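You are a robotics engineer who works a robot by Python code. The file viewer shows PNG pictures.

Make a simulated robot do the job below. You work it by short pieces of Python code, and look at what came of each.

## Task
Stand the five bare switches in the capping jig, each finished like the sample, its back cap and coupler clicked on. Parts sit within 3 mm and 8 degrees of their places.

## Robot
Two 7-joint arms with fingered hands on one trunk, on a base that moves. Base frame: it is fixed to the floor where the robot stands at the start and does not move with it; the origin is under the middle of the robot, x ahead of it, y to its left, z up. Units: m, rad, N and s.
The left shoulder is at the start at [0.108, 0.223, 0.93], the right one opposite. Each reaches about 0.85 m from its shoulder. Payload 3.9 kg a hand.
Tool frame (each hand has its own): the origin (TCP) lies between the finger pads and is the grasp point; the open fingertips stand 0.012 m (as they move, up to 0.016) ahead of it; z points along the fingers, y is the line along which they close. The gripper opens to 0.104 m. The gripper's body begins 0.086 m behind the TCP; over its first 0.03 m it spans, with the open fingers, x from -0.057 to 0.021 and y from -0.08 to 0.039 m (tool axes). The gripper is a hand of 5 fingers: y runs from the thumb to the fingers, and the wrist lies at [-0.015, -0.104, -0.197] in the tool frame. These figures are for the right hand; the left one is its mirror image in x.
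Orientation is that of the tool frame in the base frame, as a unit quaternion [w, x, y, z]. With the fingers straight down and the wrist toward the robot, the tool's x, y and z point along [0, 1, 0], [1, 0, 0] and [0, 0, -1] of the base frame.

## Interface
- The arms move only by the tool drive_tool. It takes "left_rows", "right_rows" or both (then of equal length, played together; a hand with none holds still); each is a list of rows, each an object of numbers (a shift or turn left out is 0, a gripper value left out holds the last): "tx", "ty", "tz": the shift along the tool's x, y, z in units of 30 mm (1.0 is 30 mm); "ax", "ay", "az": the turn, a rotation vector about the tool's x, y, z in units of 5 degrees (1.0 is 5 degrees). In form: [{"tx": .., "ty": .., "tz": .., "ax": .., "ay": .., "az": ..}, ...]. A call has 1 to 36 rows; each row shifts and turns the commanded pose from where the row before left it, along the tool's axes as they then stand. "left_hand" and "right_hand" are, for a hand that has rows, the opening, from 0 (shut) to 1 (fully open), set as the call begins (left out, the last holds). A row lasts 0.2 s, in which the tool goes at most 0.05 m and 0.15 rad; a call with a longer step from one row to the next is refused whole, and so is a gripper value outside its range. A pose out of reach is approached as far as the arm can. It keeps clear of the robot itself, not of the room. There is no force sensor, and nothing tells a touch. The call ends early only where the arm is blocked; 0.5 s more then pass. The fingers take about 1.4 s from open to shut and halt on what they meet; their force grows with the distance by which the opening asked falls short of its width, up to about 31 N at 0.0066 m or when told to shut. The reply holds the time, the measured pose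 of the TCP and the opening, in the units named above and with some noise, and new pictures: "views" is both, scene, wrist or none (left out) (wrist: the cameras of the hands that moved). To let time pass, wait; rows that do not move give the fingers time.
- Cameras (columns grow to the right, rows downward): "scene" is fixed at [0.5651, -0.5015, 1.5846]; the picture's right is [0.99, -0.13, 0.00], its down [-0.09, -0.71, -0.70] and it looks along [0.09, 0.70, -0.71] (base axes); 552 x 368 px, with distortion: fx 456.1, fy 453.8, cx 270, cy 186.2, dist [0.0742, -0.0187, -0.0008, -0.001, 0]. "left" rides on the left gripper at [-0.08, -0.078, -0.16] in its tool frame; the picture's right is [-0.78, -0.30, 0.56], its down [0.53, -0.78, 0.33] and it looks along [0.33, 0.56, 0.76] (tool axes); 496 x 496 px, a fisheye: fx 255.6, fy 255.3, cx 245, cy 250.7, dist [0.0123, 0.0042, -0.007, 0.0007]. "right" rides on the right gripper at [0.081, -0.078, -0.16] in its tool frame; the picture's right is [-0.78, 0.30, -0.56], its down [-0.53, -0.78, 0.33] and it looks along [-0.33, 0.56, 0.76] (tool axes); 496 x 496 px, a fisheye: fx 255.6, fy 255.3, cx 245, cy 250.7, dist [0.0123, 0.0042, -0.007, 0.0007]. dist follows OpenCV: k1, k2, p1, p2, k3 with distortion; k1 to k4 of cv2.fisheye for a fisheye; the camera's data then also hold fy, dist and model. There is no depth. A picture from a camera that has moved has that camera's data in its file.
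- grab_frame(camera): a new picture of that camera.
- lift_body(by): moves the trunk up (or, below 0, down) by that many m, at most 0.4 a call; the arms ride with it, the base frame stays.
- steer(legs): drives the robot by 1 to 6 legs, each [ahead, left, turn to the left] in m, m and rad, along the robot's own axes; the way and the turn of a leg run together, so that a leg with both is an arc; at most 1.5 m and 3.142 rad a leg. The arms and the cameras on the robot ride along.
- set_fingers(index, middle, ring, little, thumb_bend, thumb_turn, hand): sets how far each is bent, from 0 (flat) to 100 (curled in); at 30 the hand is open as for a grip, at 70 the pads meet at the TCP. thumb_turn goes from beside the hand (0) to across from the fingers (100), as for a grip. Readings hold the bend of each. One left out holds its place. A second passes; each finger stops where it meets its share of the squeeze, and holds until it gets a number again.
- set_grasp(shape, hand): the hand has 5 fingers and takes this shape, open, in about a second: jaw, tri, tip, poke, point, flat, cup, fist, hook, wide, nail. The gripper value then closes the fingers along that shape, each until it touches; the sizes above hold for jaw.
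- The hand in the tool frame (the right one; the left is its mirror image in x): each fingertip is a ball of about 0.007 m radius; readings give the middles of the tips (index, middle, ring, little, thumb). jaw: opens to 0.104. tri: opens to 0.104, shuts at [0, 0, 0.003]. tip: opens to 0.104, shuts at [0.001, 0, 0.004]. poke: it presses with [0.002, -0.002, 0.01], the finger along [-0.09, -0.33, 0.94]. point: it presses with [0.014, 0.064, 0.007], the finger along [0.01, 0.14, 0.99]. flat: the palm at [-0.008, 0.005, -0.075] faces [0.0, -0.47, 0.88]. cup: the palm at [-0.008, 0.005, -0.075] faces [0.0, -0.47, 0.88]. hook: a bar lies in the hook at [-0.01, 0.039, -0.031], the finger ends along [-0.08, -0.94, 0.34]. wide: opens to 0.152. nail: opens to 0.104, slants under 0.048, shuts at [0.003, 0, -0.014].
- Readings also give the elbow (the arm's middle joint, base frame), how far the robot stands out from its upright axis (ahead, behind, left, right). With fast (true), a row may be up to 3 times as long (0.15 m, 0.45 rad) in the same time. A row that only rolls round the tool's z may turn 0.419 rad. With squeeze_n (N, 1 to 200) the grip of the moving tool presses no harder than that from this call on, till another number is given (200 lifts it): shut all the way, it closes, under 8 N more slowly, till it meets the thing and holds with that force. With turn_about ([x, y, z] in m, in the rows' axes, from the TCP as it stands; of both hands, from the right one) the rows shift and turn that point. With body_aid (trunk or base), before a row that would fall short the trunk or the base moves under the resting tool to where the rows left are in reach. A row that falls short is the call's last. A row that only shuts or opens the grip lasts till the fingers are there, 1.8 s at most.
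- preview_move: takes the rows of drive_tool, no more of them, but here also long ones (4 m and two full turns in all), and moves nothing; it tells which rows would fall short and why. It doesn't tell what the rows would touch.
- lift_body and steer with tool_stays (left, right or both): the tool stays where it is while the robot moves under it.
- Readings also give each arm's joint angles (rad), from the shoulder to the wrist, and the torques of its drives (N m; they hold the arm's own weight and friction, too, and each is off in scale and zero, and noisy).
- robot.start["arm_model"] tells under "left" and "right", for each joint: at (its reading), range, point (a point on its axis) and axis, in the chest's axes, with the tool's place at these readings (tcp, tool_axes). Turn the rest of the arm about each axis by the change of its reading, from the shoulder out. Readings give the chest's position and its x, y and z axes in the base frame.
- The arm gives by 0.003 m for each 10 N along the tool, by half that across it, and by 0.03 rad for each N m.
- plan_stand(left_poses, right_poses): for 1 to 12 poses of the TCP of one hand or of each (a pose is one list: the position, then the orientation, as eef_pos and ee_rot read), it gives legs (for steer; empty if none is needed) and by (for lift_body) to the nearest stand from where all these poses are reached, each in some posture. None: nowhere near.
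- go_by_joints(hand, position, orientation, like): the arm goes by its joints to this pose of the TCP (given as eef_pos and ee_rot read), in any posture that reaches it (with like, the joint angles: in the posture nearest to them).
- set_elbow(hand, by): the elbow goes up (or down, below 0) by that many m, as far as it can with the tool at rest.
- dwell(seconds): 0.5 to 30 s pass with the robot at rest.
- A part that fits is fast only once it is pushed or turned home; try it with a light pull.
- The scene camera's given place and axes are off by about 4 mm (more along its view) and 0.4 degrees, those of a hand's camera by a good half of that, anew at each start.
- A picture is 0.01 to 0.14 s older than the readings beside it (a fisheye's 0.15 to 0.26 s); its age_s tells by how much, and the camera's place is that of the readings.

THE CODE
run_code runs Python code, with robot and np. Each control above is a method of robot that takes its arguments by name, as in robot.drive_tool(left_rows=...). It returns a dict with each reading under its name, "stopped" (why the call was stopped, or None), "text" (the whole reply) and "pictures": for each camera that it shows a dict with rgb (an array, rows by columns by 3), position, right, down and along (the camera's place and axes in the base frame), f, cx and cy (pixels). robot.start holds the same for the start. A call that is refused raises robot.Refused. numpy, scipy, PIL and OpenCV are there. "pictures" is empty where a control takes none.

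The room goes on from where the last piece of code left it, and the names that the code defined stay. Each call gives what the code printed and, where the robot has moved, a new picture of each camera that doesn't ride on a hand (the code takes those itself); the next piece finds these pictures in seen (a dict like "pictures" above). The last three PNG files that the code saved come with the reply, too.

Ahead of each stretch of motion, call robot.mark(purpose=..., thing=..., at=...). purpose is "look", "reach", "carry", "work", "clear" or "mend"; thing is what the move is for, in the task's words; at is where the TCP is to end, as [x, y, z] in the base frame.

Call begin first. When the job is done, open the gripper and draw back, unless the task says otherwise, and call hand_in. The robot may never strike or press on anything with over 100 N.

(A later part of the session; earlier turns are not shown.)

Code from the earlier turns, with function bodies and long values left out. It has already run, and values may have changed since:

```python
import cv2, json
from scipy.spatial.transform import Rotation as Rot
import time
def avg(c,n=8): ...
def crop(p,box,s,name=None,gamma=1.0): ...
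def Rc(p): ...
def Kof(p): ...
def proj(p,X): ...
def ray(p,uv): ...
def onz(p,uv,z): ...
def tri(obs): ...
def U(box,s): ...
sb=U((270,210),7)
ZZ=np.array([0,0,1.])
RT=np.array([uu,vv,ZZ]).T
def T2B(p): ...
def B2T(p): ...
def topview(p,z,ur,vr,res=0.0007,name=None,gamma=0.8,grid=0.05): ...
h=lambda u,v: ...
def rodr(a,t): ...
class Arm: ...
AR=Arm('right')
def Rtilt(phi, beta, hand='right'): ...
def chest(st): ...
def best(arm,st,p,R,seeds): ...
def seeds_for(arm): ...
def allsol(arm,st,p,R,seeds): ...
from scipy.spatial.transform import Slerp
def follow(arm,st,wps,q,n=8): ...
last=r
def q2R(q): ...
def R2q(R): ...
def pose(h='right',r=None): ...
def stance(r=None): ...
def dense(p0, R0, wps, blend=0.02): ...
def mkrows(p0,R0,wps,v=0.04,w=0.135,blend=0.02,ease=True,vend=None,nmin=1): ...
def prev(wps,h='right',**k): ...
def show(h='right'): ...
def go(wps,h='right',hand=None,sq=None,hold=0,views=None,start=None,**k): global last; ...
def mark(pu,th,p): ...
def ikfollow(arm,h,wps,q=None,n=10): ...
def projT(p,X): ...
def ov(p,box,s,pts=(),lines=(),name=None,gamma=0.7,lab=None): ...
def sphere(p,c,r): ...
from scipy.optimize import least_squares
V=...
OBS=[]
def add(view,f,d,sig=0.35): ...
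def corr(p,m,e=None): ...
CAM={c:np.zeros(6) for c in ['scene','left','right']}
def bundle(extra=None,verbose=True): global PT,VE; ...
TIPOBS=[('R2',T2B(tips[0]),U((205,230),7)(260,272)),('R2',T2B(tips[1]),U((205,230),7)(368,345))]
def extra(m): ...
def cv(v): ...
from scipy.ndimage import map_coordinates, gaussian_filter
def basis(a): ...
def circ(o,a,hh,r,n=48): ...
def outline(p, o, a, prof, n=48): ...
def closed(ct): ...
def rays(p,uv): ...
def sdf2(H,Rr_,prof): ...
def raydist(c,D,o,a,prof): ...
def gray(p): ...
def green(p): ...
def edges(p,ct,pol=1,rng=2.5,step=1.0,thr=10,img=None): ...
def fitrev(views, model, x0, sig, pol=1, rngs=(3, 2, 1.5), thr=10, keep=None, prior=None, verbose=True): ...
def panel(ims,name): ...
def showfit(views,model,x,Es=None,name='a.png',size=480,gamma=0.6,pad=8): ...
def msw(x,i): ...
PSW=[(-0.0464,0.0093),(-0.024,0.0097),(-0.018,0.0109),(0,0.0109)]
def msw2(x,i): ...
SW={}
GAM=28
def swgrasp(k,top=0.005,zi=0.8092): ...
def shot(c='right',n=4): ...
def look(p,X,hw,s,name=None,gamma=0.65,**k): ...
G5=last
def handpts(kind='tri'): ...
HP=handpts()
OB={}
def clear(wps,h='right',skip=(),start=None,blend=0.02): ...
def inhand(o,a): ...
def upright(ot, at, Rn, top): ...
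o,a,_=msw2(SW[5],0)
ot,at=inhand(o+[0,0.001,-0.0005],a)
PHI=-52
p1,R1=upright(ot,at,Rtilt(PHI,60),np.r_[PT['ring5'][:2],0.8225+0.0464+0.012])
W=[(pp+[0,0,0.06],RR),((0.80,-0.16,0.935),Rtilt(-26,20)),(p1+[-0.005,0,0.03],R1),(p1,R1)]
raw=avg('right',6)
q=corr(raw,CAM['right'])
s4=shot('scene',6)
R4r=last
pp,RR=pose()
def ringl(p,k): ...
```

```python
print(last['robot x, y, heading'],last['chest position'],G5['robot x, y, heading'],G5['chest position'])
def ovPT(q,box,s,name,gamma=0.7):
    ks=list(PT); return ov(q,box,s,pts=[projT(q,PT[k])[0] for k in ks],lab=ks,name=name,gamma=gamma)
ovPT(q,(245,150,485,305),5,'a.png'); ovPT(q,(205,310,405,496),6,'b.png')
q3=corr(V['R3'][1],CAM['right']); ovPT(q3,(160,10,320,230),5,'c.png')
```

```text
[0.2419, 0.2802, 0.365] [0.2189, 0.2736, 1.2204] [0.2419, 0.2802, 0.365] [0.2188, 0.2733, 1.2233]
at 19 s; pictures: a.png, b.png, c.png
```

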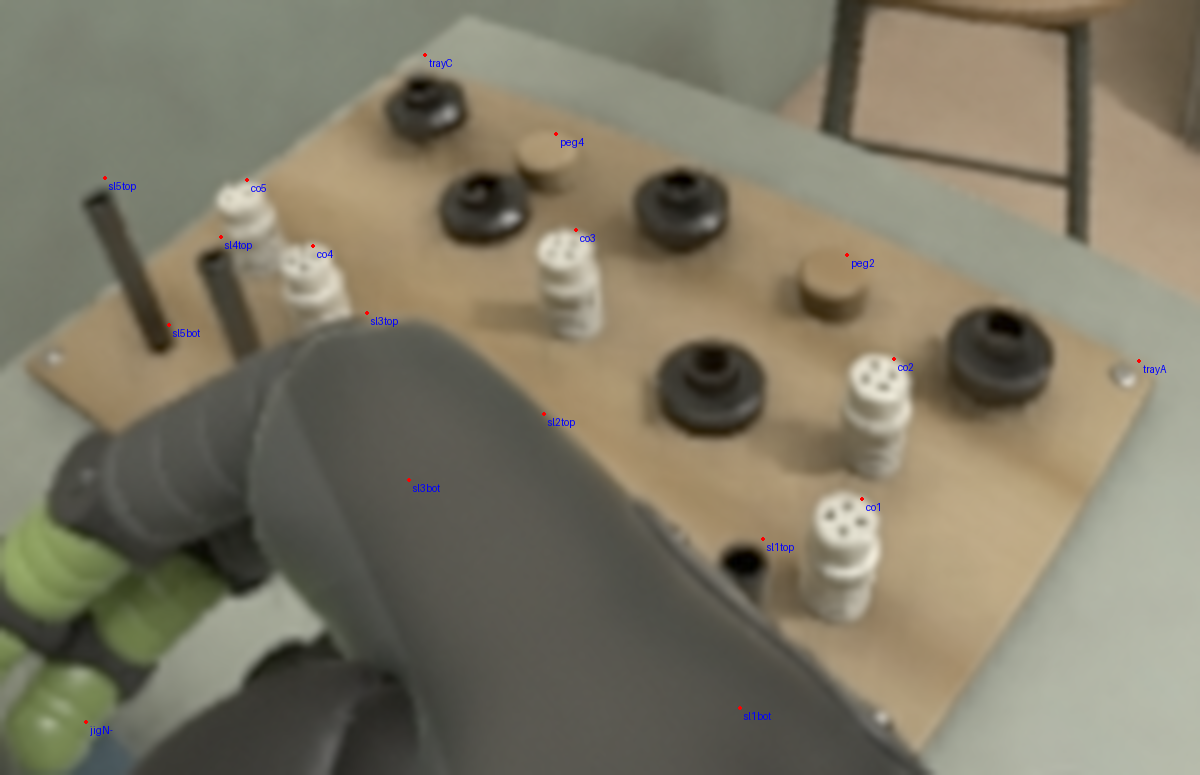

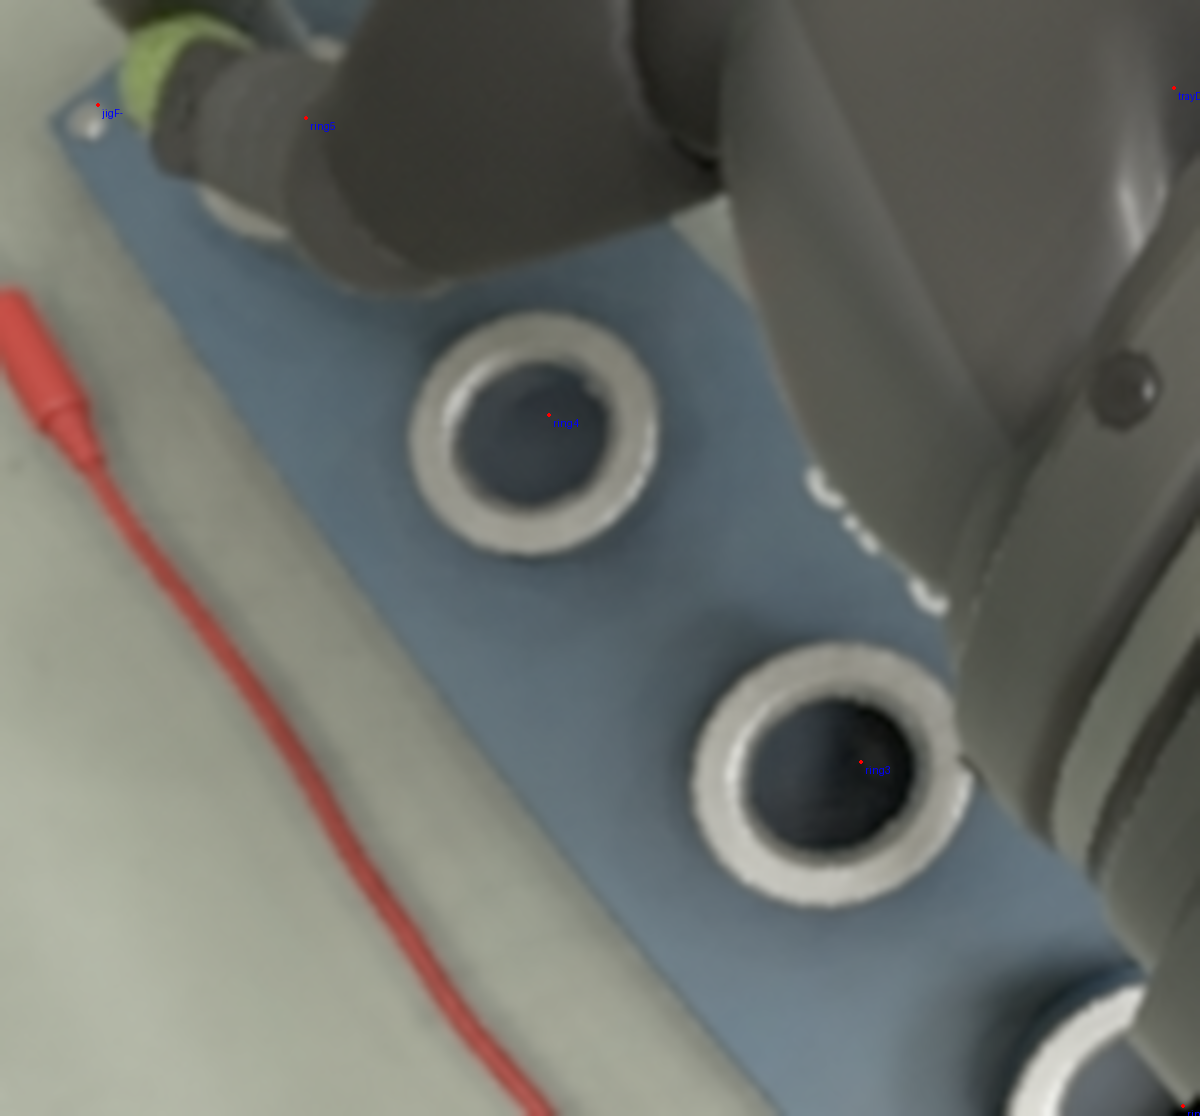

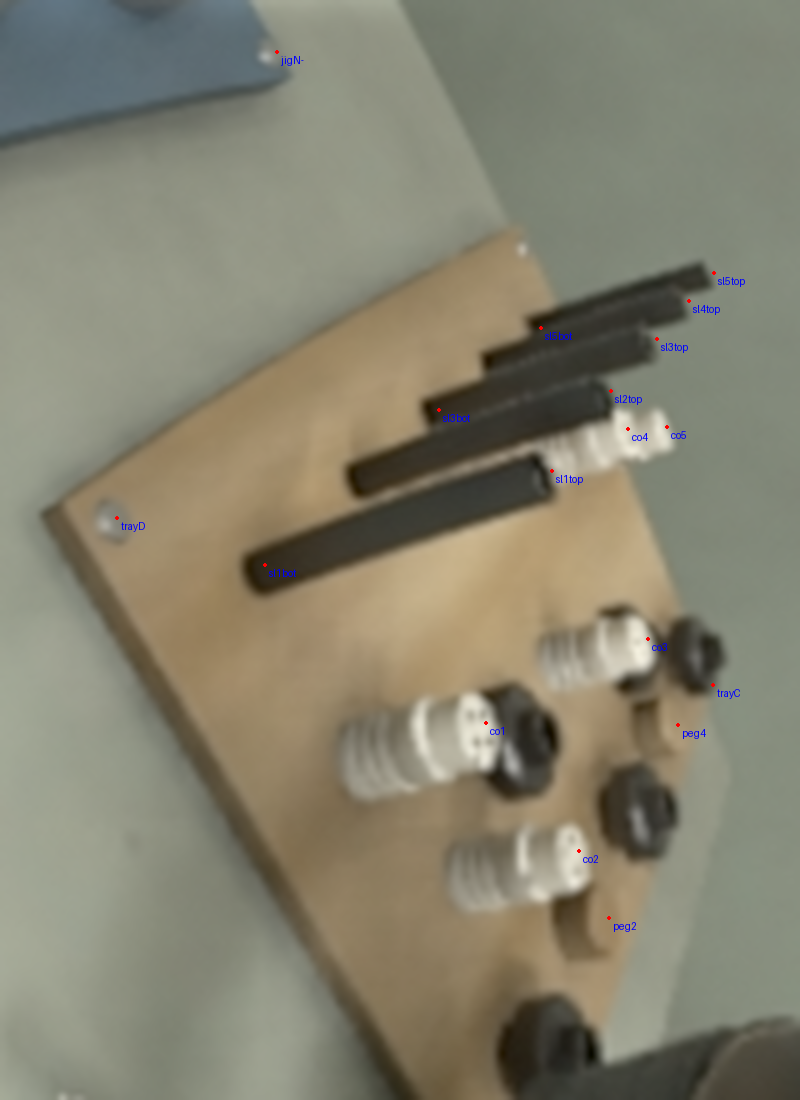

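```python
add('R4',U((245,150),5),{'trayA':(1126,375),'trayB':(54,358),'peg4':(547,152),'peg2':(834,272),'co1':(845,519),'co2':(878,377),'co3':(565,251),'co4':(306,267),'co5':(240,201),'sl5top':(97,200),'sl4top':(213,260),'sl1top':(742,562),'sl5bot':(159,345)},0.3)
add('R4',U((205,310),6),{'jigF-':(88,120),'ring4':(535,433),'ring3':(834,774)},0.25)
add('R3',U((160,10),5),{'jigN-':(266,56),'trayD':(112,521),'trayB':(521,249),'co1':(476,730),'co2':(571,857),'co3':(639,643),'sl1top':(541,477),'sl1bot':(258,573)},0.35)
add('S',sb,{'trayB':(1036,720)})
TIPC=[(2,Rc(V[v][1]).T@(X-V[v][1]['position']),uv) for v,X,uv in TIPOBS]
def extra(m):
    out=[]
    for v,X,uv in TIPOBS: out.append((proj(corr(V[v][1],m[2 if V[v][0]=='right' else 1]),X)[0]-uv)/1.3)
    return np.concatenate(out)
import inspect
def bundle(extra=None,verbose=True,sp=0.001,sr=0.005):
    global PT,VE
    names=sorted(set(o[0] for o in OBS)); views=list(V); cams=['scene','left','right']
    X0=np.array([T2B(PT[n]) if n in PT else tri([(corr(V[o[1]][1],CAM[V[o[1]][0]]),o[2]) for o in OBS if o[0]==n])[0] for n in names])
    by={v:[o for o in OBS if o[1]==v] for v in views}
    I={v:[names.index(o[0]) for o in by[v]] for v in views}
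    ix=lambda L_:[names.index(n) for n in L_]
    gr=[ix(['ring%d'%i for i in range(1,6)]),ix(['sl%dtop'%i for i in range(1,6)])]
    lv=gr+[ix(['jigN+','jigN-','jigF+','jigF-']),ix(['trayA','trayB','trayC','trayD']),ix(['co%d'%i for i in range(1,6)]),ix(['sl1bot','sl3bot','sl5bot'])]
    def res(x):
        m=x[:18].reshape(3,6); e=x[18:18+6*len(views)].reshape(-1,6); X=x[18+6*len(views):].reshape(-1,3); out=[]
        for i,v in enumerate(views):
            if not by[v]: continue
            q=corr(V[v][1],m[cams.index(V[v][0])],e[i])
            out.append(((proj(q,X[I[v]])-np.array([o[2] for o in by[v]]))/np.array([o[3] for o in by[v]])[:,None]).ravel())
        out.append((m/np.array([[.004,.004,.008,.007,.007,.007],[.003]*3+[.005]*3,[.003]*3+[.005]*3])).ravel())
        out.append((e/np.array([[1e-5]*6 if V[v][0]=='scene' else [sp]*3+[sr]*3 for v in views])).ravel())
        for g in gr: out.append((np.diff(X[g],2,axis=0)/0.0001).ravel())
        for g in lv: out.append(np.diff(X[g,2])/0.0001)
        if extra: out.append(extra(m))
        return np.concatenate(out)
    x0=np.r_[np.concatenate([CAM[c] for c in cams]),np.concatenate([VE.get(v,np.zeros(6)) for v in views]),X0.ravel()]
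    s=least_squares(res,x0,x_scale=1e-3,loss='soft_l1',f_scale=2.0)
    m=s.x[:18].reshape(3,6); sd=np.sqrt(np.diag(np.linalg.inv(s.jac.T@s.jac)))[:18].reshape(3,6)
    for i,c in enumerate(cams): CAM[c]=m[i]; print(c,(m[i]*1000).round(1),'+-',(sd[i]*1000).round(1))
    VE=dict(zip(views,s.x[18:18+6*len(views)].reshape(-1,6)))
    PT={n:B2T(X) for n,X in zip(names,s.x[18+6*len(views):].reshape(-1,3))}
    print('rms',np.sqrt(np.mean(s.fun**2)),'cost',s.cost)
    for v in views: print(v,(VE[v]*1000).round(1))
    if verbose:
        for n in names: print(n,PT[n])
bundle(None,False,0.0003,0.0015)
bundle(None,False)
bundle(extra)
```

```text
scene [ 0.  -2.4  1.9  0.7  4.1  3.2] +- [2.4 2.5 2.5 2.4 2.4 2.5]
left [ 0.5  3.  -2.7  2.1 -3.9 -2.9] +- [1.9 1.8 1.5 2.8 2.9 2.4]
right [-3.4 -5.7 -5.7  0.7  2.5  0.6] +- [0.6 0.7 1.2 1.5 1.4 1.7]
rms 0.5520915816928638 cost 49.57509282288447
S [ 0. -0.  0.  0.  0.  0.]
L0 [ 0.   0.  -0.   0.2 -0.3 -0.2]
R0 [ 0.1  0.2  0.1 -5.   2.1 -0.4]
L1 [-0.  0.  0.  0. -0. -0.]
R1 [-0.  -0.1  0.1  2.8 -0.5  0.7]
R2 [-0.2  0.1  0.1 -1.4 -1.3 -1.3]
R3 [ 0.1 -0.2  0.   0.3  0.5  1.1]
R4 [ 0.  -0.1 -0.5  1.9 -0.3 -0.1]
scene [ 0.2 -2.1  1.7  0.9  3.4  3.3] +- [2.6 2.6 3.  2.5 2.7 3. ]
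left [ 0.8  3.  -2.7  1.3 -2.1 -1.7] +- [2.2 2.1 1.8 3.9 3.9 3.8]
right [-2.6 -5.4 -4.9  0.7  1.5  0.2] +- [1.  1.  1.7 2.5 2.5 2.8]
rms 0.46218285299143197 cost 36.09826395099677
S [ 0. -0.  0.  0.  0.  0.]
L0 [ 0.1  0.3 -0.3  1.3 -2.1 -1.7]
R0 [ 0.1  0.5  0.2 -4.   2.9 -2. ]
L1 [-0. -0.  0.  0.  0. -0.]
R1 [ 0.1  0.1  0.4  2.3 -0.7  1.5]
R2 [-0.3 -0.  -0.1 -1.6 -1.1 -1.9]
R3 [-0.3 -0.7  0.2 -0.1  1.6  2.8]
R4 [ 0.1 -0.3 -1.4  4.2 -1.2 -0.1]
scene [ 0.3 -2.   1.5  0.9  3.6  3.4] +- [2.6 2.6 3.  2.4 2.7 2.9]
left [ 0.8  2.9 -2.6  1.4 -2.  -1.7] +- [2.2 2.  1.8 3.9 3.9 3.8]
right [-2.8 -5.7 -4.9  1.   1.5  0.4] +- [0.8 0.7 1.6 2.5 2.4 2.7]
rms 0.46448281512981704 cost 36.85172997188414
S [ 0. -0.  0.  0.  0.  0.]
L0 [ 0.1  0.3 -0.3  1.4 -2.  -1.7]
R0 [ 0.1  0.6  0.2 -4.6  3.3 -2. ]
L1 [ 0.  0. -0. -0.  0.  0.]
R1 [ 0.1  0.1  0.4  1.8 -0.3  1.4]
R2 [-0.2  0.  -0.1 -1.9 -1.  -1.8]
R3 [-0.2 -0.6  0.2 -0.4  1.7  2.8]
R4 [ 0.1 -0.1 -1.4  3.7 -1.2  0.1]
co1 [ 0.7502 -0.195   0.8277]
co2 [ 0.7137 -0.2081  0.8277]
co3 [ 0.7196 -0.2904  0.8277]
co4 [ 0.7581 -0.3437  0.8277]
co5 [ 0.7479 -0.3807  0.8276]
jigF+ [0.9383 0.032  0.8061]
jigF- [ 0.9359 -0.2963  0.8061]
jigN+ [0.8818 0.0323 0.8061]
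jigN- [ 0.8795 -0.2952  0.8061]
peg2 [ 0.6752 -0.2402  0.813 ]
peg4 [ 0.6747 -0.3324  0.8133]
ring1 [ 0.9101 -0.0068  0.821 ]
ring2 [ 0.9096 -0.0693  0.821 ]
ring3 [ 0.9092 -0.1318  0.821 ]
ring4 [ 0.9087 -0.1943  0.821 ]
ring5 [ 0.9082 -0.2568  0.821 ]
sl1bot [ 0.7891 -0.1948  0.8044]
sl1top [ 0.789  -0.1946  0.8562]
sl2top [ 0.7887 -0.241   0.8562]
sl3bot [ 0.7885 -0.2879  0.8044]
sl3top [ 0.7884 -0.2873  0.8562]
sl4top [ 0.7881 -0.3336  0.8562]
sl5bot [ 0.7877 -0.3809  0.8044]
sl5top [ 0.7878 -0.3799  0.8562]
smpA [1.0164 0.126  0.8047]
smpB [1.0179 0.0111 0.8031]
trayA [ 0.6537 -0.1663  0.8041]
trayB [ 0.8092 -0.4053  0.8041]
trayC [ 0.6523 -0.4045  0.8041]
trayD [ 0.8112 -0.1681  0.8041]
at 19 s; pictures: none, as the robot has not moved
```

```python
q=cv('R4'); s4=corr(avg('scene',8),CAM['scene'])
pp,RR=pose()
ov(q,(170,215,270,345),8,name='a.png',gamma=0.6,lines=[closed(outline(q,pp+RR@ot,RR@at,PSW))]); ov(s4,(390,180,440,255),14,name='b.png',gamma=0.55,lines=[closed(outline(s4,pp+RR@ot,RR@at,PSW))]+ringl(s4,5))
```

```text
at 19 s; pictures: a.png, b.png
```

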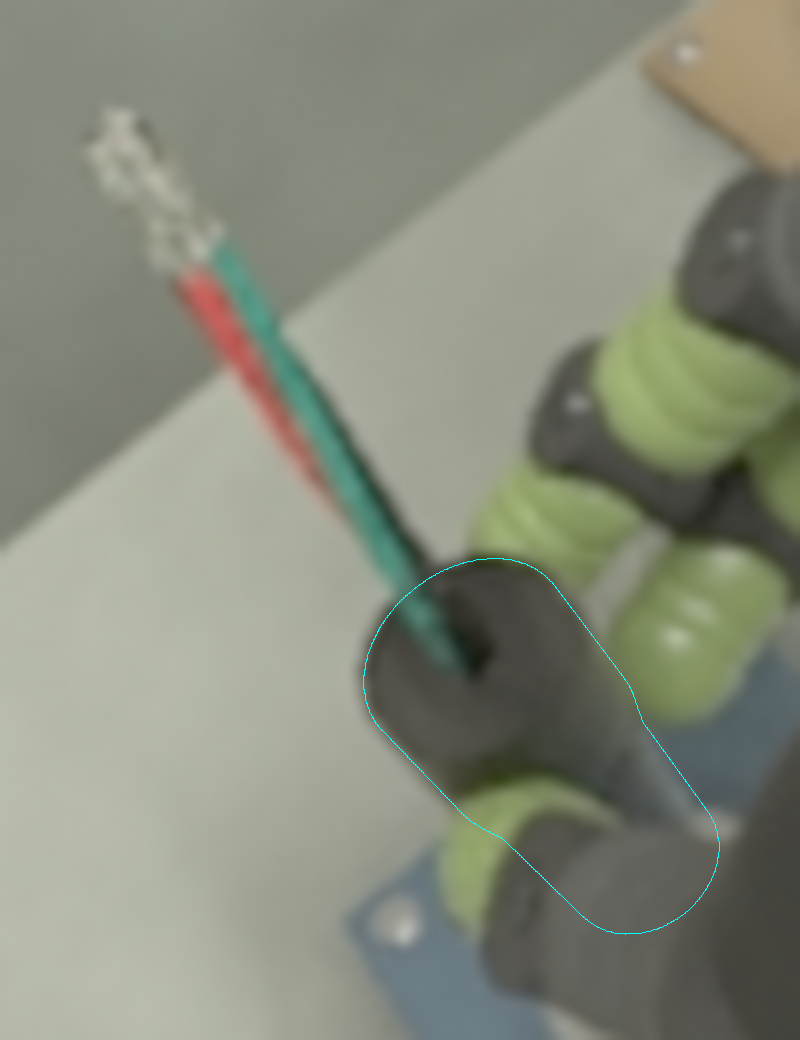

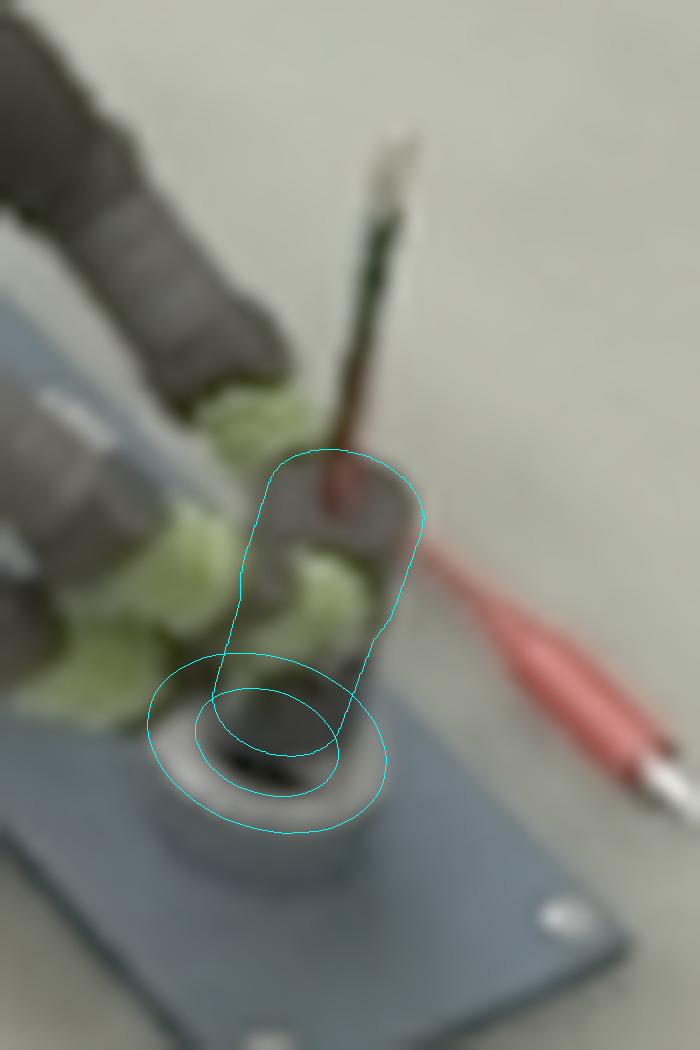

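```python
ua=U((170,215),8); ub=U((390,180),14)
def triT(obs): X,e=tri(obs); return B2T(X),e
b_=triT([(q,ua(466,655)),(s4,ub(337,506))]); m_=triT([(q,ua(200,262)),(s4,ub(386,212))]); t_=triT([(q,ua(113,130)),(s4,ub(400,142))])
print(b_,m_,t_,sep='\n'); a=(m_[0]-b_[0]); print(np.linalg.norm(a),np.linalg.norm(t_[0]-b_[0]),a/np.linalg.norm(a)); a/=np.linalg.norm(a)
print('bottom',b_[0]-a*0.0464,'ring',PT['ring5'],'model',pp+RR@ot,RR@at)
ov(q,(170,215,270,345),8,name='a.png',gamma=0.6,lines=[closed(outline(q,b_[0],a,PSW))]); ov(s4,(390,180,440,255),14,name='b.png',gamma=0.45,lines=[closed(outline(s4,b_[0],a,PSW))])
```

```text
(array([ 0.9034, -0.259 ,  0.8808]), [array([ 0.56, -0.04]), array([ 0.22, -0.06])])
(array([ 0.8996, -0.2536,  0.9398]), [array([ 0.47, -0.03]), array([ 0.14, -0.06])])
(array([ 0.8985, -0.253 ,  0.9538]), [array([ 0.69, -0.03]), array([ 0.2 , -0.09])])
0.0593249085573351 0.07337869645573226 [-0.0652  0.0902  0.9938]
bottom [ 0.9064 -0.2632  0.8347] ring [ 0.9082 -0.2568  0.821 ] model [ 0.9038 -0.2596  0.881 ] [-0.0079 -0.0017  1.    ]
at 19 s; pictures: a.png, b.png
```

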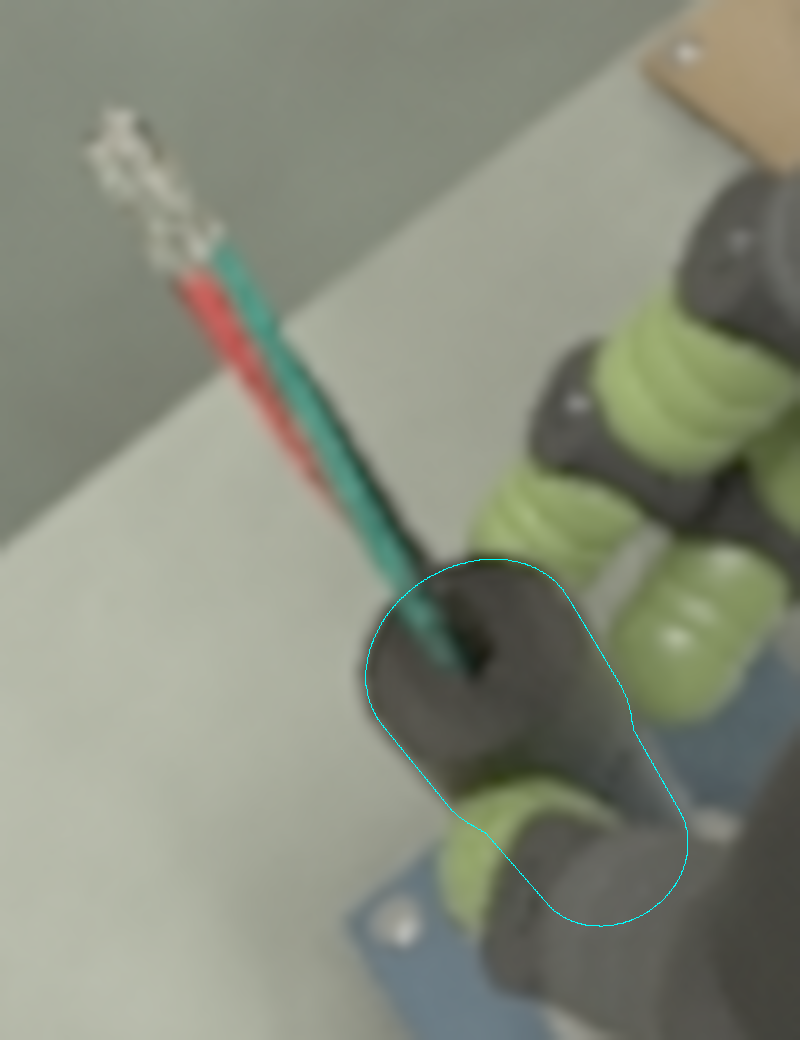

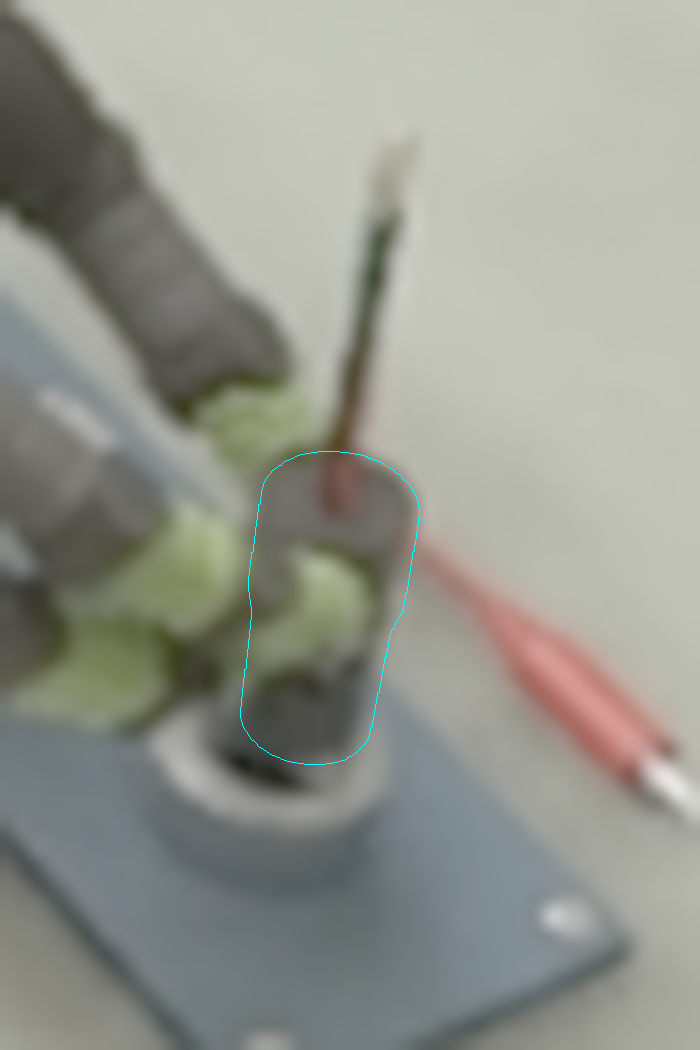

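```python
def enh(p,box,s,lo,hi,lines=(),pts=()):
    q_=dict(p); q_['rgb']=np.clip((p['rgb']-lo)/(hi-lo),0,1)*255
    return ov(q_,box,s,lines=lines,pts=pts,gamma=0.8)
qq=dict(q); qq['rgb']=avg('right',16)['rgb']; ss=dict(s4); ss['rgb']=avg('scene',16)['rgb']
panel([enh(qq,(208,275,272,345),10,30,130),enh(ss,(396,205,426,247),17,20,140)],'a.png')
```

```text
at 19 s; pictures: a.png
```

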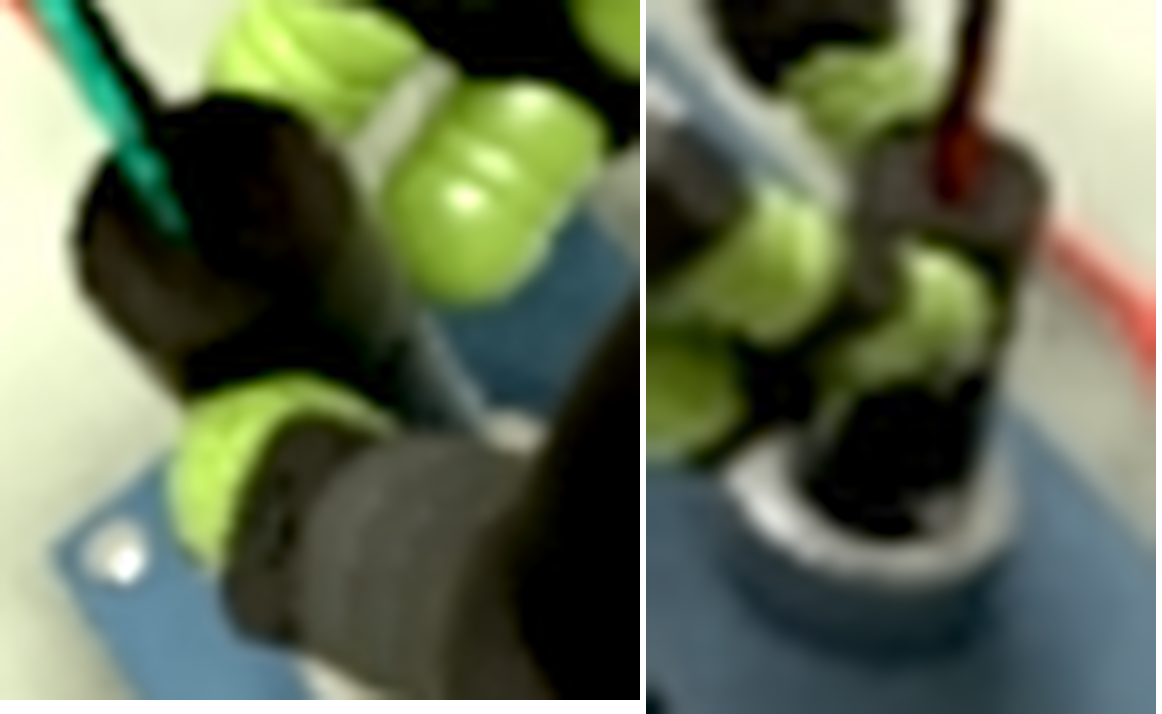

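```python
def fitcirc(p,c,r,pol,rng=1.5):
    x=np.r_[c[:2],r]
    for it in range(3):
        E,g=edges(p,projT(p,circ(np.r_[x[:2],c[2]],ZZ,0,x[2]))[:-1],pol,rng,thr=8); o,D=rays(p,E); X=o+D*((c[2]-o[2])/D[:,2])[:,None]
        x=least_squares(lambda x:(np.hypot(*(X[:,:2]-x[:2]).T)-x[2])*1e3,x,loss='cauchy',f_scale=0.2,x_scale=1e-3).x
    return x,len(E)
for k in (3,4): print(k,fitcirc(qq,PT['ring%d'%k],0.0178,-1),fitcirc(qq,PT['ring%d'%k],0.0112,1))
def mup(x,i): return x[:3],np.array([x[3],x[4],1.0]),PSW
def keep_ng(views):
    def k(i,E,X,Hh):
        gm=cv2.dilate(green(views[i]),np.ones((3,3))); return (map_coordinates(gm,[E[:,1],E[:,0]],order=1)<0.3)
    return k
x,Es=fitrev([qq,ss],mup,[*b_[0],-0.039,0.049],[.001,.001,.001,.04,.04],thr=9,rngs=(1.5,1.2),keep=keep_ng([qq,ss]))
showfit([qq,ss],mup,x,Es,size=600,gamma=0.5); print('bottom',x[:3]-0.0464*np.array([x[3],x[4],1]))
```

```text
3 (array([ 0.9093, -0.132 ,  0.017 ]), 132) (array([ 0.9103, -0.1314,  0.0112]), 91)
4 (array([ 0.9088, -0.1947,  0.0172]), 128) (array([ 0.9096, -0.194 ,  0.0111]), 80)
fit [ 0.9037 -0.2584  0.8824 -0.0373  0.0774] sd [0.08 0.26 0.24 7.98 7.26] n [45, 28] med 0.16
bottom [ 0.9055 -0.262   0.836 ]
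at 19 s; pictures: a.png
```

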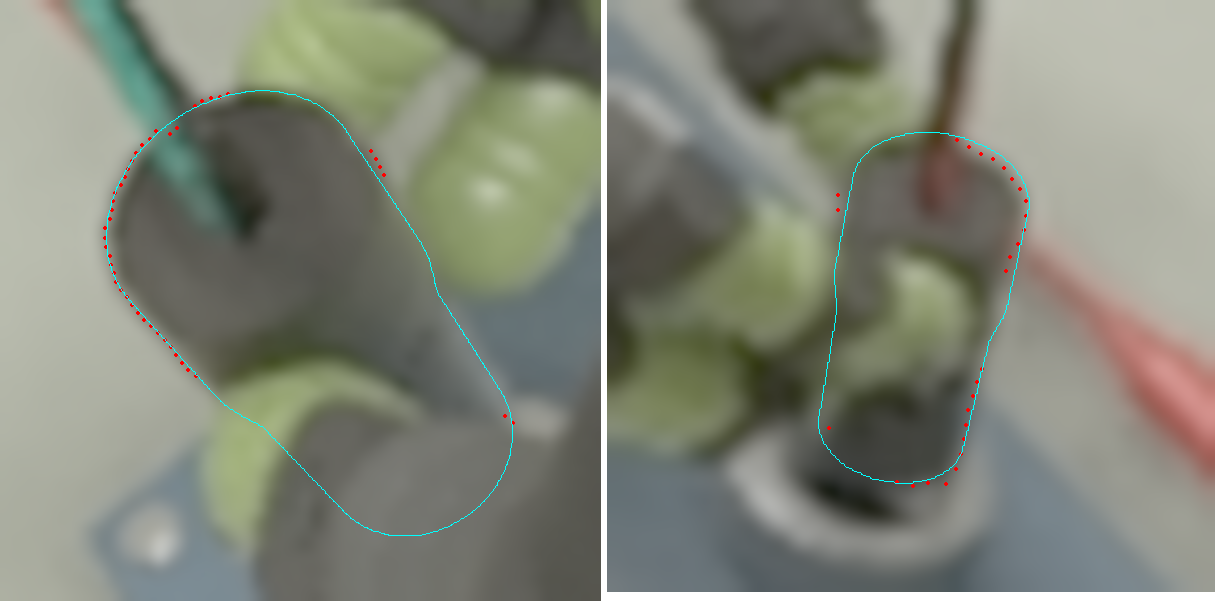

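```python
o=np.array([0.9036,-0.2586,0.8813]); a=np.array([-0.04,0.066,1.0]); ot,at=inhand(o,a); print(ot,at); OT5=(ot,at)
pp,RR=pose()
ZTOP=0.8514
p2,R2=upright(ot,at,RR,np.r_[PT['ring5'][:2],ZTOP+0.022]); p3=p2-[0,0,0.0215]
print('middle tip',p3+R2@np.array(last['right_fingertips'][1]), clear([(p2,R2),(p3,R2)],blend=0))
mark('carry','bare switch',p3)
go([(p2,R2),(p3,R2)],v=0.007,blend=0.002,w=0.04)
print(last['right_fingertips'],last['right_joint torques'],R4r['right_joint torques'])
q=shot(n=6); s=shot('scene',6)
c=np.r_[PT['ring5'][:2],ZTOP]
panel([look(q,c,55,6,lines=[closed(outline(q,c,ZZ,PSW))]),look(s,c,33,10,lines=[closed(outline(s,c,ZZ,PSW))])],'a.png')
```

```text
[ 0.0134 -0.0012  0.0009] [ 0.8222 -0.0093 -0.5692]
middle tip [ 0.8916 -0.2564  0.8308] {'table': 12, 'ring5': 15, 'ring4': 17, 'sl1': 20, 'ring3': 35}
right t 20.6 stopped None p [ 0.9017 -0.2491  0.8431] w 0.0118 q [1.306, 0.3, -2.211, 0.693, -2.084, 1.588, 0.375]
   rows 6 err mm [-0.5  1.8  1.7] deg [ 0.07  0.37 -0.19]
[[0.0094, 0.0144, 0.0052], [-0.01, 0.0119, 0.0022], [-0.0249, -0.0048, -0.0658], [-0.0366, -0.0066, -0.0714], [-0.0016, -0.0149, 0.0035]] [18.57, -1.24, 2.87, -1.41, -0.57, -0.4, -0.22] [20.64, 0.52, 2.62, -1.61, -0.81, 0.84, -0.01]
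at 21 s; pictures: scene, a.png
```

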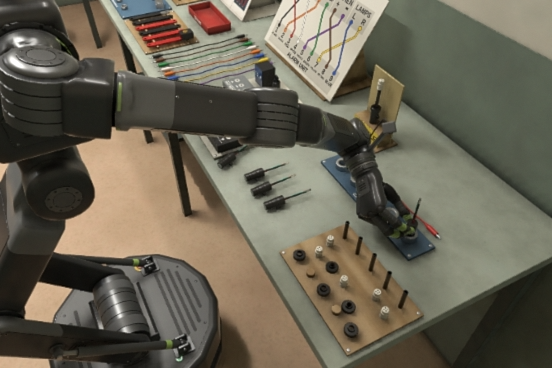

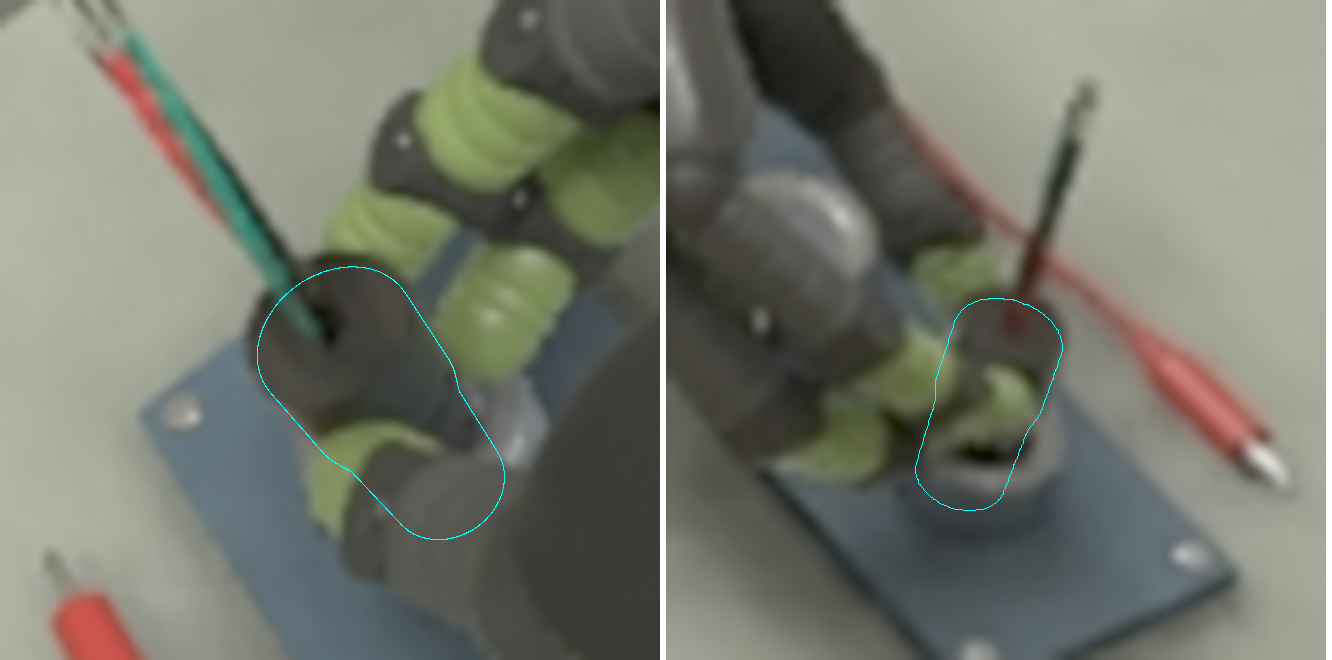

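```python
import re,ast
def cmdpose(h='right',n=14):
    tp=np.array(last[h+'_fingertips']); A=[];B=[]
    rg=np.random.default_rng(1)
    for i in range(n):
        t=rg.uniform(-1,1,3)*0.05; 
        r=robot.preview_move(**{h+'_rows':[dict(tx=t[0]/0.03,ty=t[1]/0.03,tz=t[2]/0.03)]})
        m=re.search(r'\(base frame\): (\[\[.*?\]\])',r['text'])
        if not m or 'every row is in reach' not in r['text']: continue
        A.append(tp+t);B.append(np.array(ast.literal_eval(m.group(1)))@RT)
    A=np.vstack(A);B=np.vstack(B); R=Rot.align_vectors(B-B.mean(0),A-A.mean(0))[0].as_matrix(); p=B.mean(0)-R@A.mean(0)
    return p,R,np.std(B-(A@R.T+p)),len(A)
t0=time.time(); pc,Rcm,e,n=cmdpose(); pp,RR=pose(); print(time.time()-t0,e,n,(pp-pc)*1000,np.degrees(Rot.from_matrix(RR@Rcm.T).as_rotvec()))
for k in (4,3,2,1):
    vv2=[cv('S'),cv('L0'),cv('R0'),cv('R1')]+([cv('R2')] if k>1 else [])+([cv('R3')] if k>2 else [])
    x,Es=fitrev(vv2,msw2,SW[k]+[0.001,0,-0.0015,0,0],[.003,.003,.002,.1,.02],thr=15,rngs=(3,2,1.5)); SW[k]=x
```

```text
3.4750797748565674 0.0004671519084013595 50 [-0.3444  0.3893  1.5653] [ 0.1752  0.2662 -0.3062]
fit [ 0.7243 -0.0378  0.8097 -0.0631  0.018 ] sd [0.09 0.05 0.12 1.64 2.43] n [46, 61, 49, 50, 137, 160] med 0.27
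fit [0.7178 0.0183 0.8101 0.0203 0.0265] sd [0.1  0.06 0.13 1.79 2.59] n [48, 62, 48, 49, 116, 140] med 0.3
fit [ 0.7257  0.0677  0.812  -0.0395  0.0403] sd [0.09 0.11 0.18 3.42 4.85] n [47, 61, 39, 49, 113] med 0.31
fit [0.6847 0.1547 0.8117 0.3599 0.1026] sd [ 0.22  0.17  0.43  5.56 16.37] n [29, 63, 43, 44] med 0.16
at 21 s; pictures: scene
```

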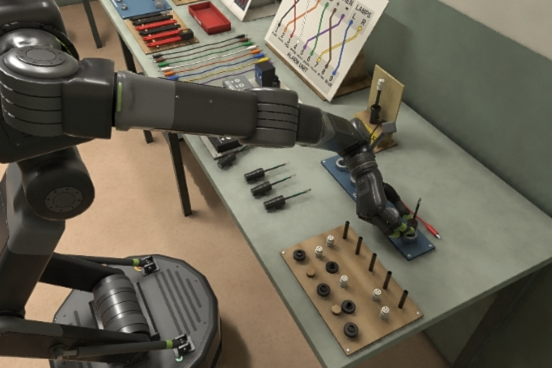

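```python
CMD={'right':(pc,Rcm)}
def go(wps,h='right',hand=None,sq=None,hold=0,pre=0,**k):
    global last
    rows=[{'tx':0.0}]*pre+(mkrows(*CMD[h],wps,**k) if wps else [])+[{'tx':0.0}]*hold
    a={h+'_rows':rows}
    if hand is not None: a[h+'_hand']=float(hand)
    if sq is not None: a['squeeze_n']=sq
    last=robot.drive_tool(**a); show(h)
    if wps: CMD[h]=(np.array(wps[-1][0],float),wps[-1][1])
    if last['stopped']: print('STOPPED',last['text'][:400])
    p,R=pose(h); print('   rows',len(rows),'err mm',((p-CMD[h][0])*1000).round(1),'deg',np.degrees(Rot.from_matrix(R@CMD[h][1].T).as_rotvec()).round(2))
    return last
def prev(wps,h='right',**k):
    rows=mkrows(*CMD[h],wps,**k); r=robot.preview_move(**{h+'_rows':rows}); t=r['text'].split('\n'); print(len(rows),[l for l in t if 'fingertips' not in l]); return 'every row is in reach' in r['text']
def sync(h='right'):
    p,R,e,n=cmdpose(h,24)
    if h in CMD: print('sync',((p-CMD[h][0])*1000).round(1),np.degrees(Rot.from_matrix(R@CMD[h][1].T).as_rotvec()).round(2),n)
    CMD[h]=(p,R)
def swgrasp(k,top=0.005,zi=0.8078):
    x=SW[k]; R=Rtilt(np.degrees(x[3]),-GAM); a=np.array([np.cos(x[3]),np.sin(x[3]),0])
    idx=x[:3]-a*top; idx[2]=zi
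    return idx-R@np.array([0.0094,-0.0007,0.0048]),R
def to_next(k):
    pp,RR=CMD['right']; pg,Rg=swgrasp(k)
    b=pp-RR[:,2]*0.04+[0,0,0.012]
    mid=(b+pg)/2; mid[2]=0.925
    Rm=Slerp([0,1],Rot.from_matrix([RR,Rg]))(0.55).as_matrix()
    return [(b,RR),(mid,Rm),(pg+[0,0,0.065],Rg),(pg+[0,0,0.03],Rg)],pg,Rg
W,pg,Rg=to_next(4)
print(clear(W)); 
if prev(W):
    mark('clear','bare switch',W[0][0]); go([],hand=0.40,hold=2)
    mark('reach','bare switch',pg); go(W,vend=0.015,blend=0.015)
    q=shot(n=5); s=shot('scene',5)
    x,Es=fitrev([q],msw2,np.r_[SW[4][:2],0.8098,SW[4][3],0.03],[.003,.003,.0005,.1,.01],thr=15,keep=keep_ng([q]))
    c=np.r_[PT['ring5'][:2],ZTOP]
    panel([showfit([q],msw2,x,Es,None,size=600,pad=30)[0],look(s,c,35,9,lines=[closed(outline(s,c,ZZ,PSW))])],'a.png')
```

```text
{'sl1': 13, 'table': 14, 'ring5': 17, 'ring4': 18, 'sl2': 33}
15 ['every row is in reach']
right t 22.1 stopped None p [ 0.9021 -0.2491  0.841 ] w 0.0423 q [1.306, 0.3, -2.211, 0.695, -2.084, 1.585, 0.377]
   rows 2 err mm [ 0.1  0.3 -0.5] deg [ 0.3   0.36 -0.14]
right t 25.8 stopped None p [ 0.712  -0.0366  0.848 ] w 0.042 q [1.496, 0.414, -2.059, 1.41, -1.506, 1.827, -0.649]
   rows 17 err mm [-1.3  1.2  1.5] deg [ 0.05  0.29 -0.24]
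fit [ 0.7267 -0.0391  0.8069 -0.0583  0.0474] sd [0.33 0.18 0.36 2.81 3.98] n [127] med 0.08
at 26 s; pictures: scene, a.png
```

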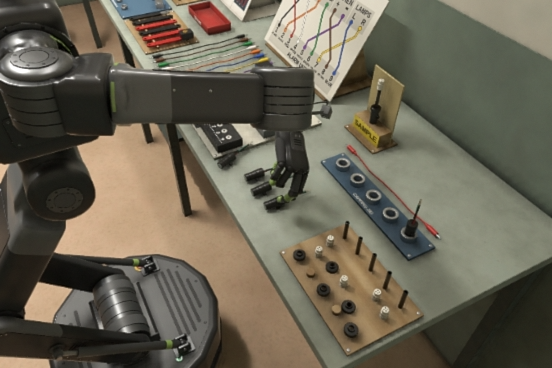

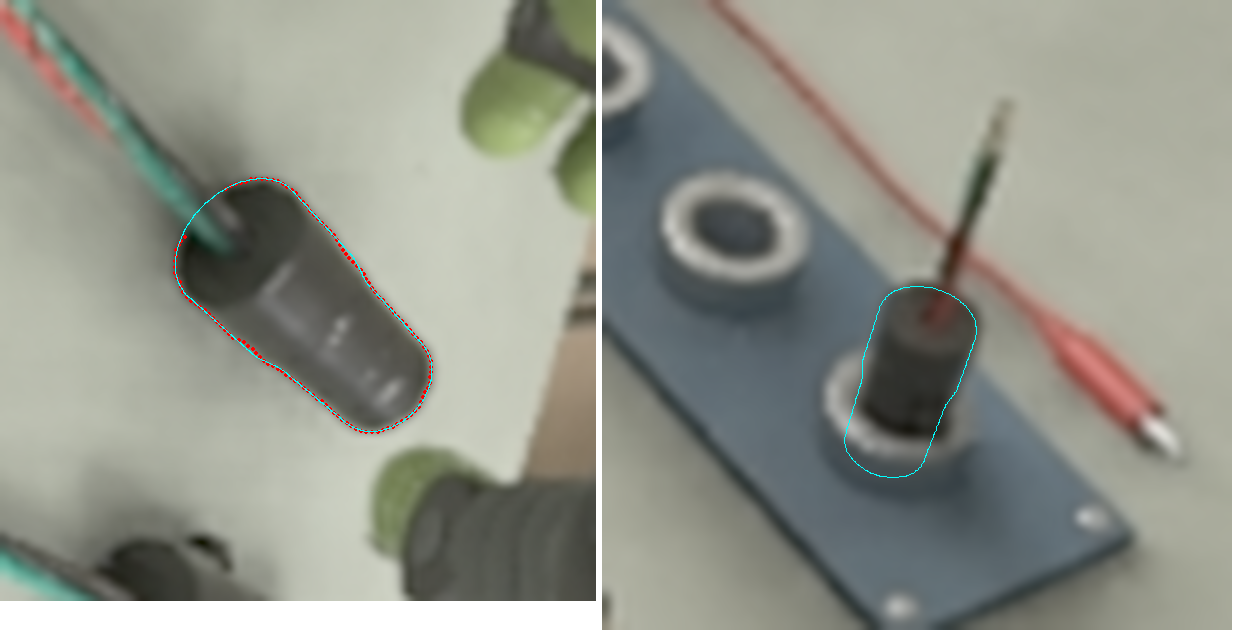

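```python
def measure_sw(k):
    q=shot(n=4)
    x,Es=fitrev([q],msw2,np.r_[SW[k][:2],0.8096,SW[k][3],0.035],[.003,.003,.00005,.1,.01],thr=15,keep=keep_ng([q])); SW[k]=x
    return showfit([q],msw2,x,Es,None,size=500,pad=30)[0]
def grasp_sw(k):
    global ot,at
    pg,Rg=swgrasp(k); pp,RR=pose(); e=pp-CMD['right'][0]
    mark('reach','bare switch',pg)
    go([(pg-e*[0.7,0.7,0.3],Rg)],v=0.012,vend=0.006)
    pp,RR=pose(); print('off',(pp-pg)*1000)
    go([],hand=0.0,sq=18,hold=4); print(last['right_fingertips'])
    o,a,_=msw2(SW[k],0); ot,at=inhand(o,a); print(ot,at)
    q=shot(n=3); return look(q,pg,60,4.5,lines=[closed(outline(q,o,a,PSW))])
im=measure_sw(4); im2=grasp_sw(4); panel([im,im2],'a.png')
```

```text
fit [ 0.7289 -0.0378  0.8096 -0.0431  0.0756] sd [0.13 0.07 0.06 2.48 2.64] n [128] med 0.1
right t 27.1 stopped None p [ 0.7177 -0.0376  0.8168] w 0.042 q [1.44, 0.38, -2.075, 1.332, -1.55, 1.78, -0.702]
   rows 5 err mm [-1.   1.3  0.8] deg [0.44 0.27 0.18]
off [-0.1554  0.4693  0.3488]
right t 29.2 stopped None p [ 0.7177 -0.0376  0.8167] w 0.0147 q [1.44, 0.38, -2.075, 1.333, -1.552, 1.78, -0.702]
   rows 4 err mm [-1.   1.3  0.7] deg [0.44 0.27 0.18]
[[0.0074, 0.0128, 0.0034], [-0.0086, 0.0114, 0.0027], [-0.0257, -0.0063, -0.0592], [-0.0363, -0.0075, -0.0663], [0.0001, -0.018, 0.0037]]
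[ 0.0132 -0.0002  0.001 ] [ 0.8424  0.0025 -0.5389]
at 29 s; pictures: scene, a.png
```

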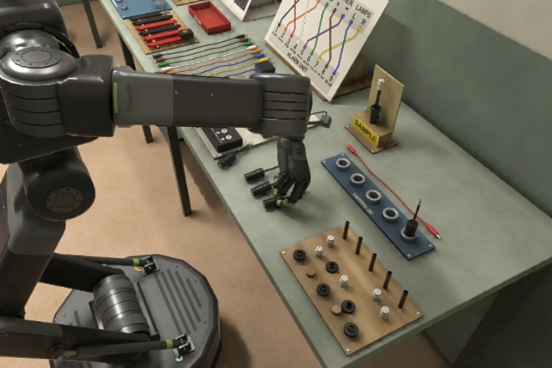

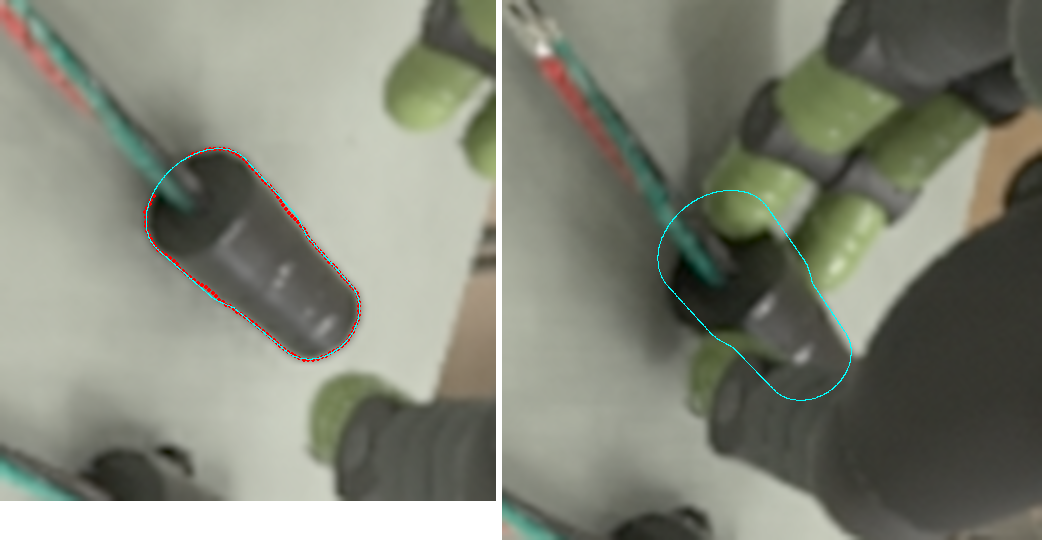

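```python
mark('mend','bare switch',CMD['right'][0])
go([],hand=0.36,hold=2)
raw=avg('right',6); q=corr(raw,CAM['right']); s=shot('scene',6); V['R5']=('right',raw)
x,Es=fitrev([q,s],msw2,[0.722,-0.0378,0.8085,-0.05,0.035],[.004,.003,.003,.1,.02],thr=15,rngs=(5,3,1.5),keep=keep_ng([q,s]))
showfit([q,s],msw2,x,Es,'a.png',size=600,pad=20)
ovPT(q,(0,0,496,496),2.2,'b.png')
```

```text
right t 30.8 stopped None p [ 0.7177 -0.0376  0.8167] w 0.037 q [1.44, 0.38, -2.075, 1.333, -1.552, 1.78, -0.702]
   rows 2 err mm [-1.   1.3  0.7] deg [0.44 0.27 0.18]
fit [ 0.7238 -0.0332  0.8101 -0.072   0.0508] sd [0.19 0.13 0.18 4.62 4.69] n [85, 30] med 0.19
at 31 s; pictures: scene, a.png, b.png
```

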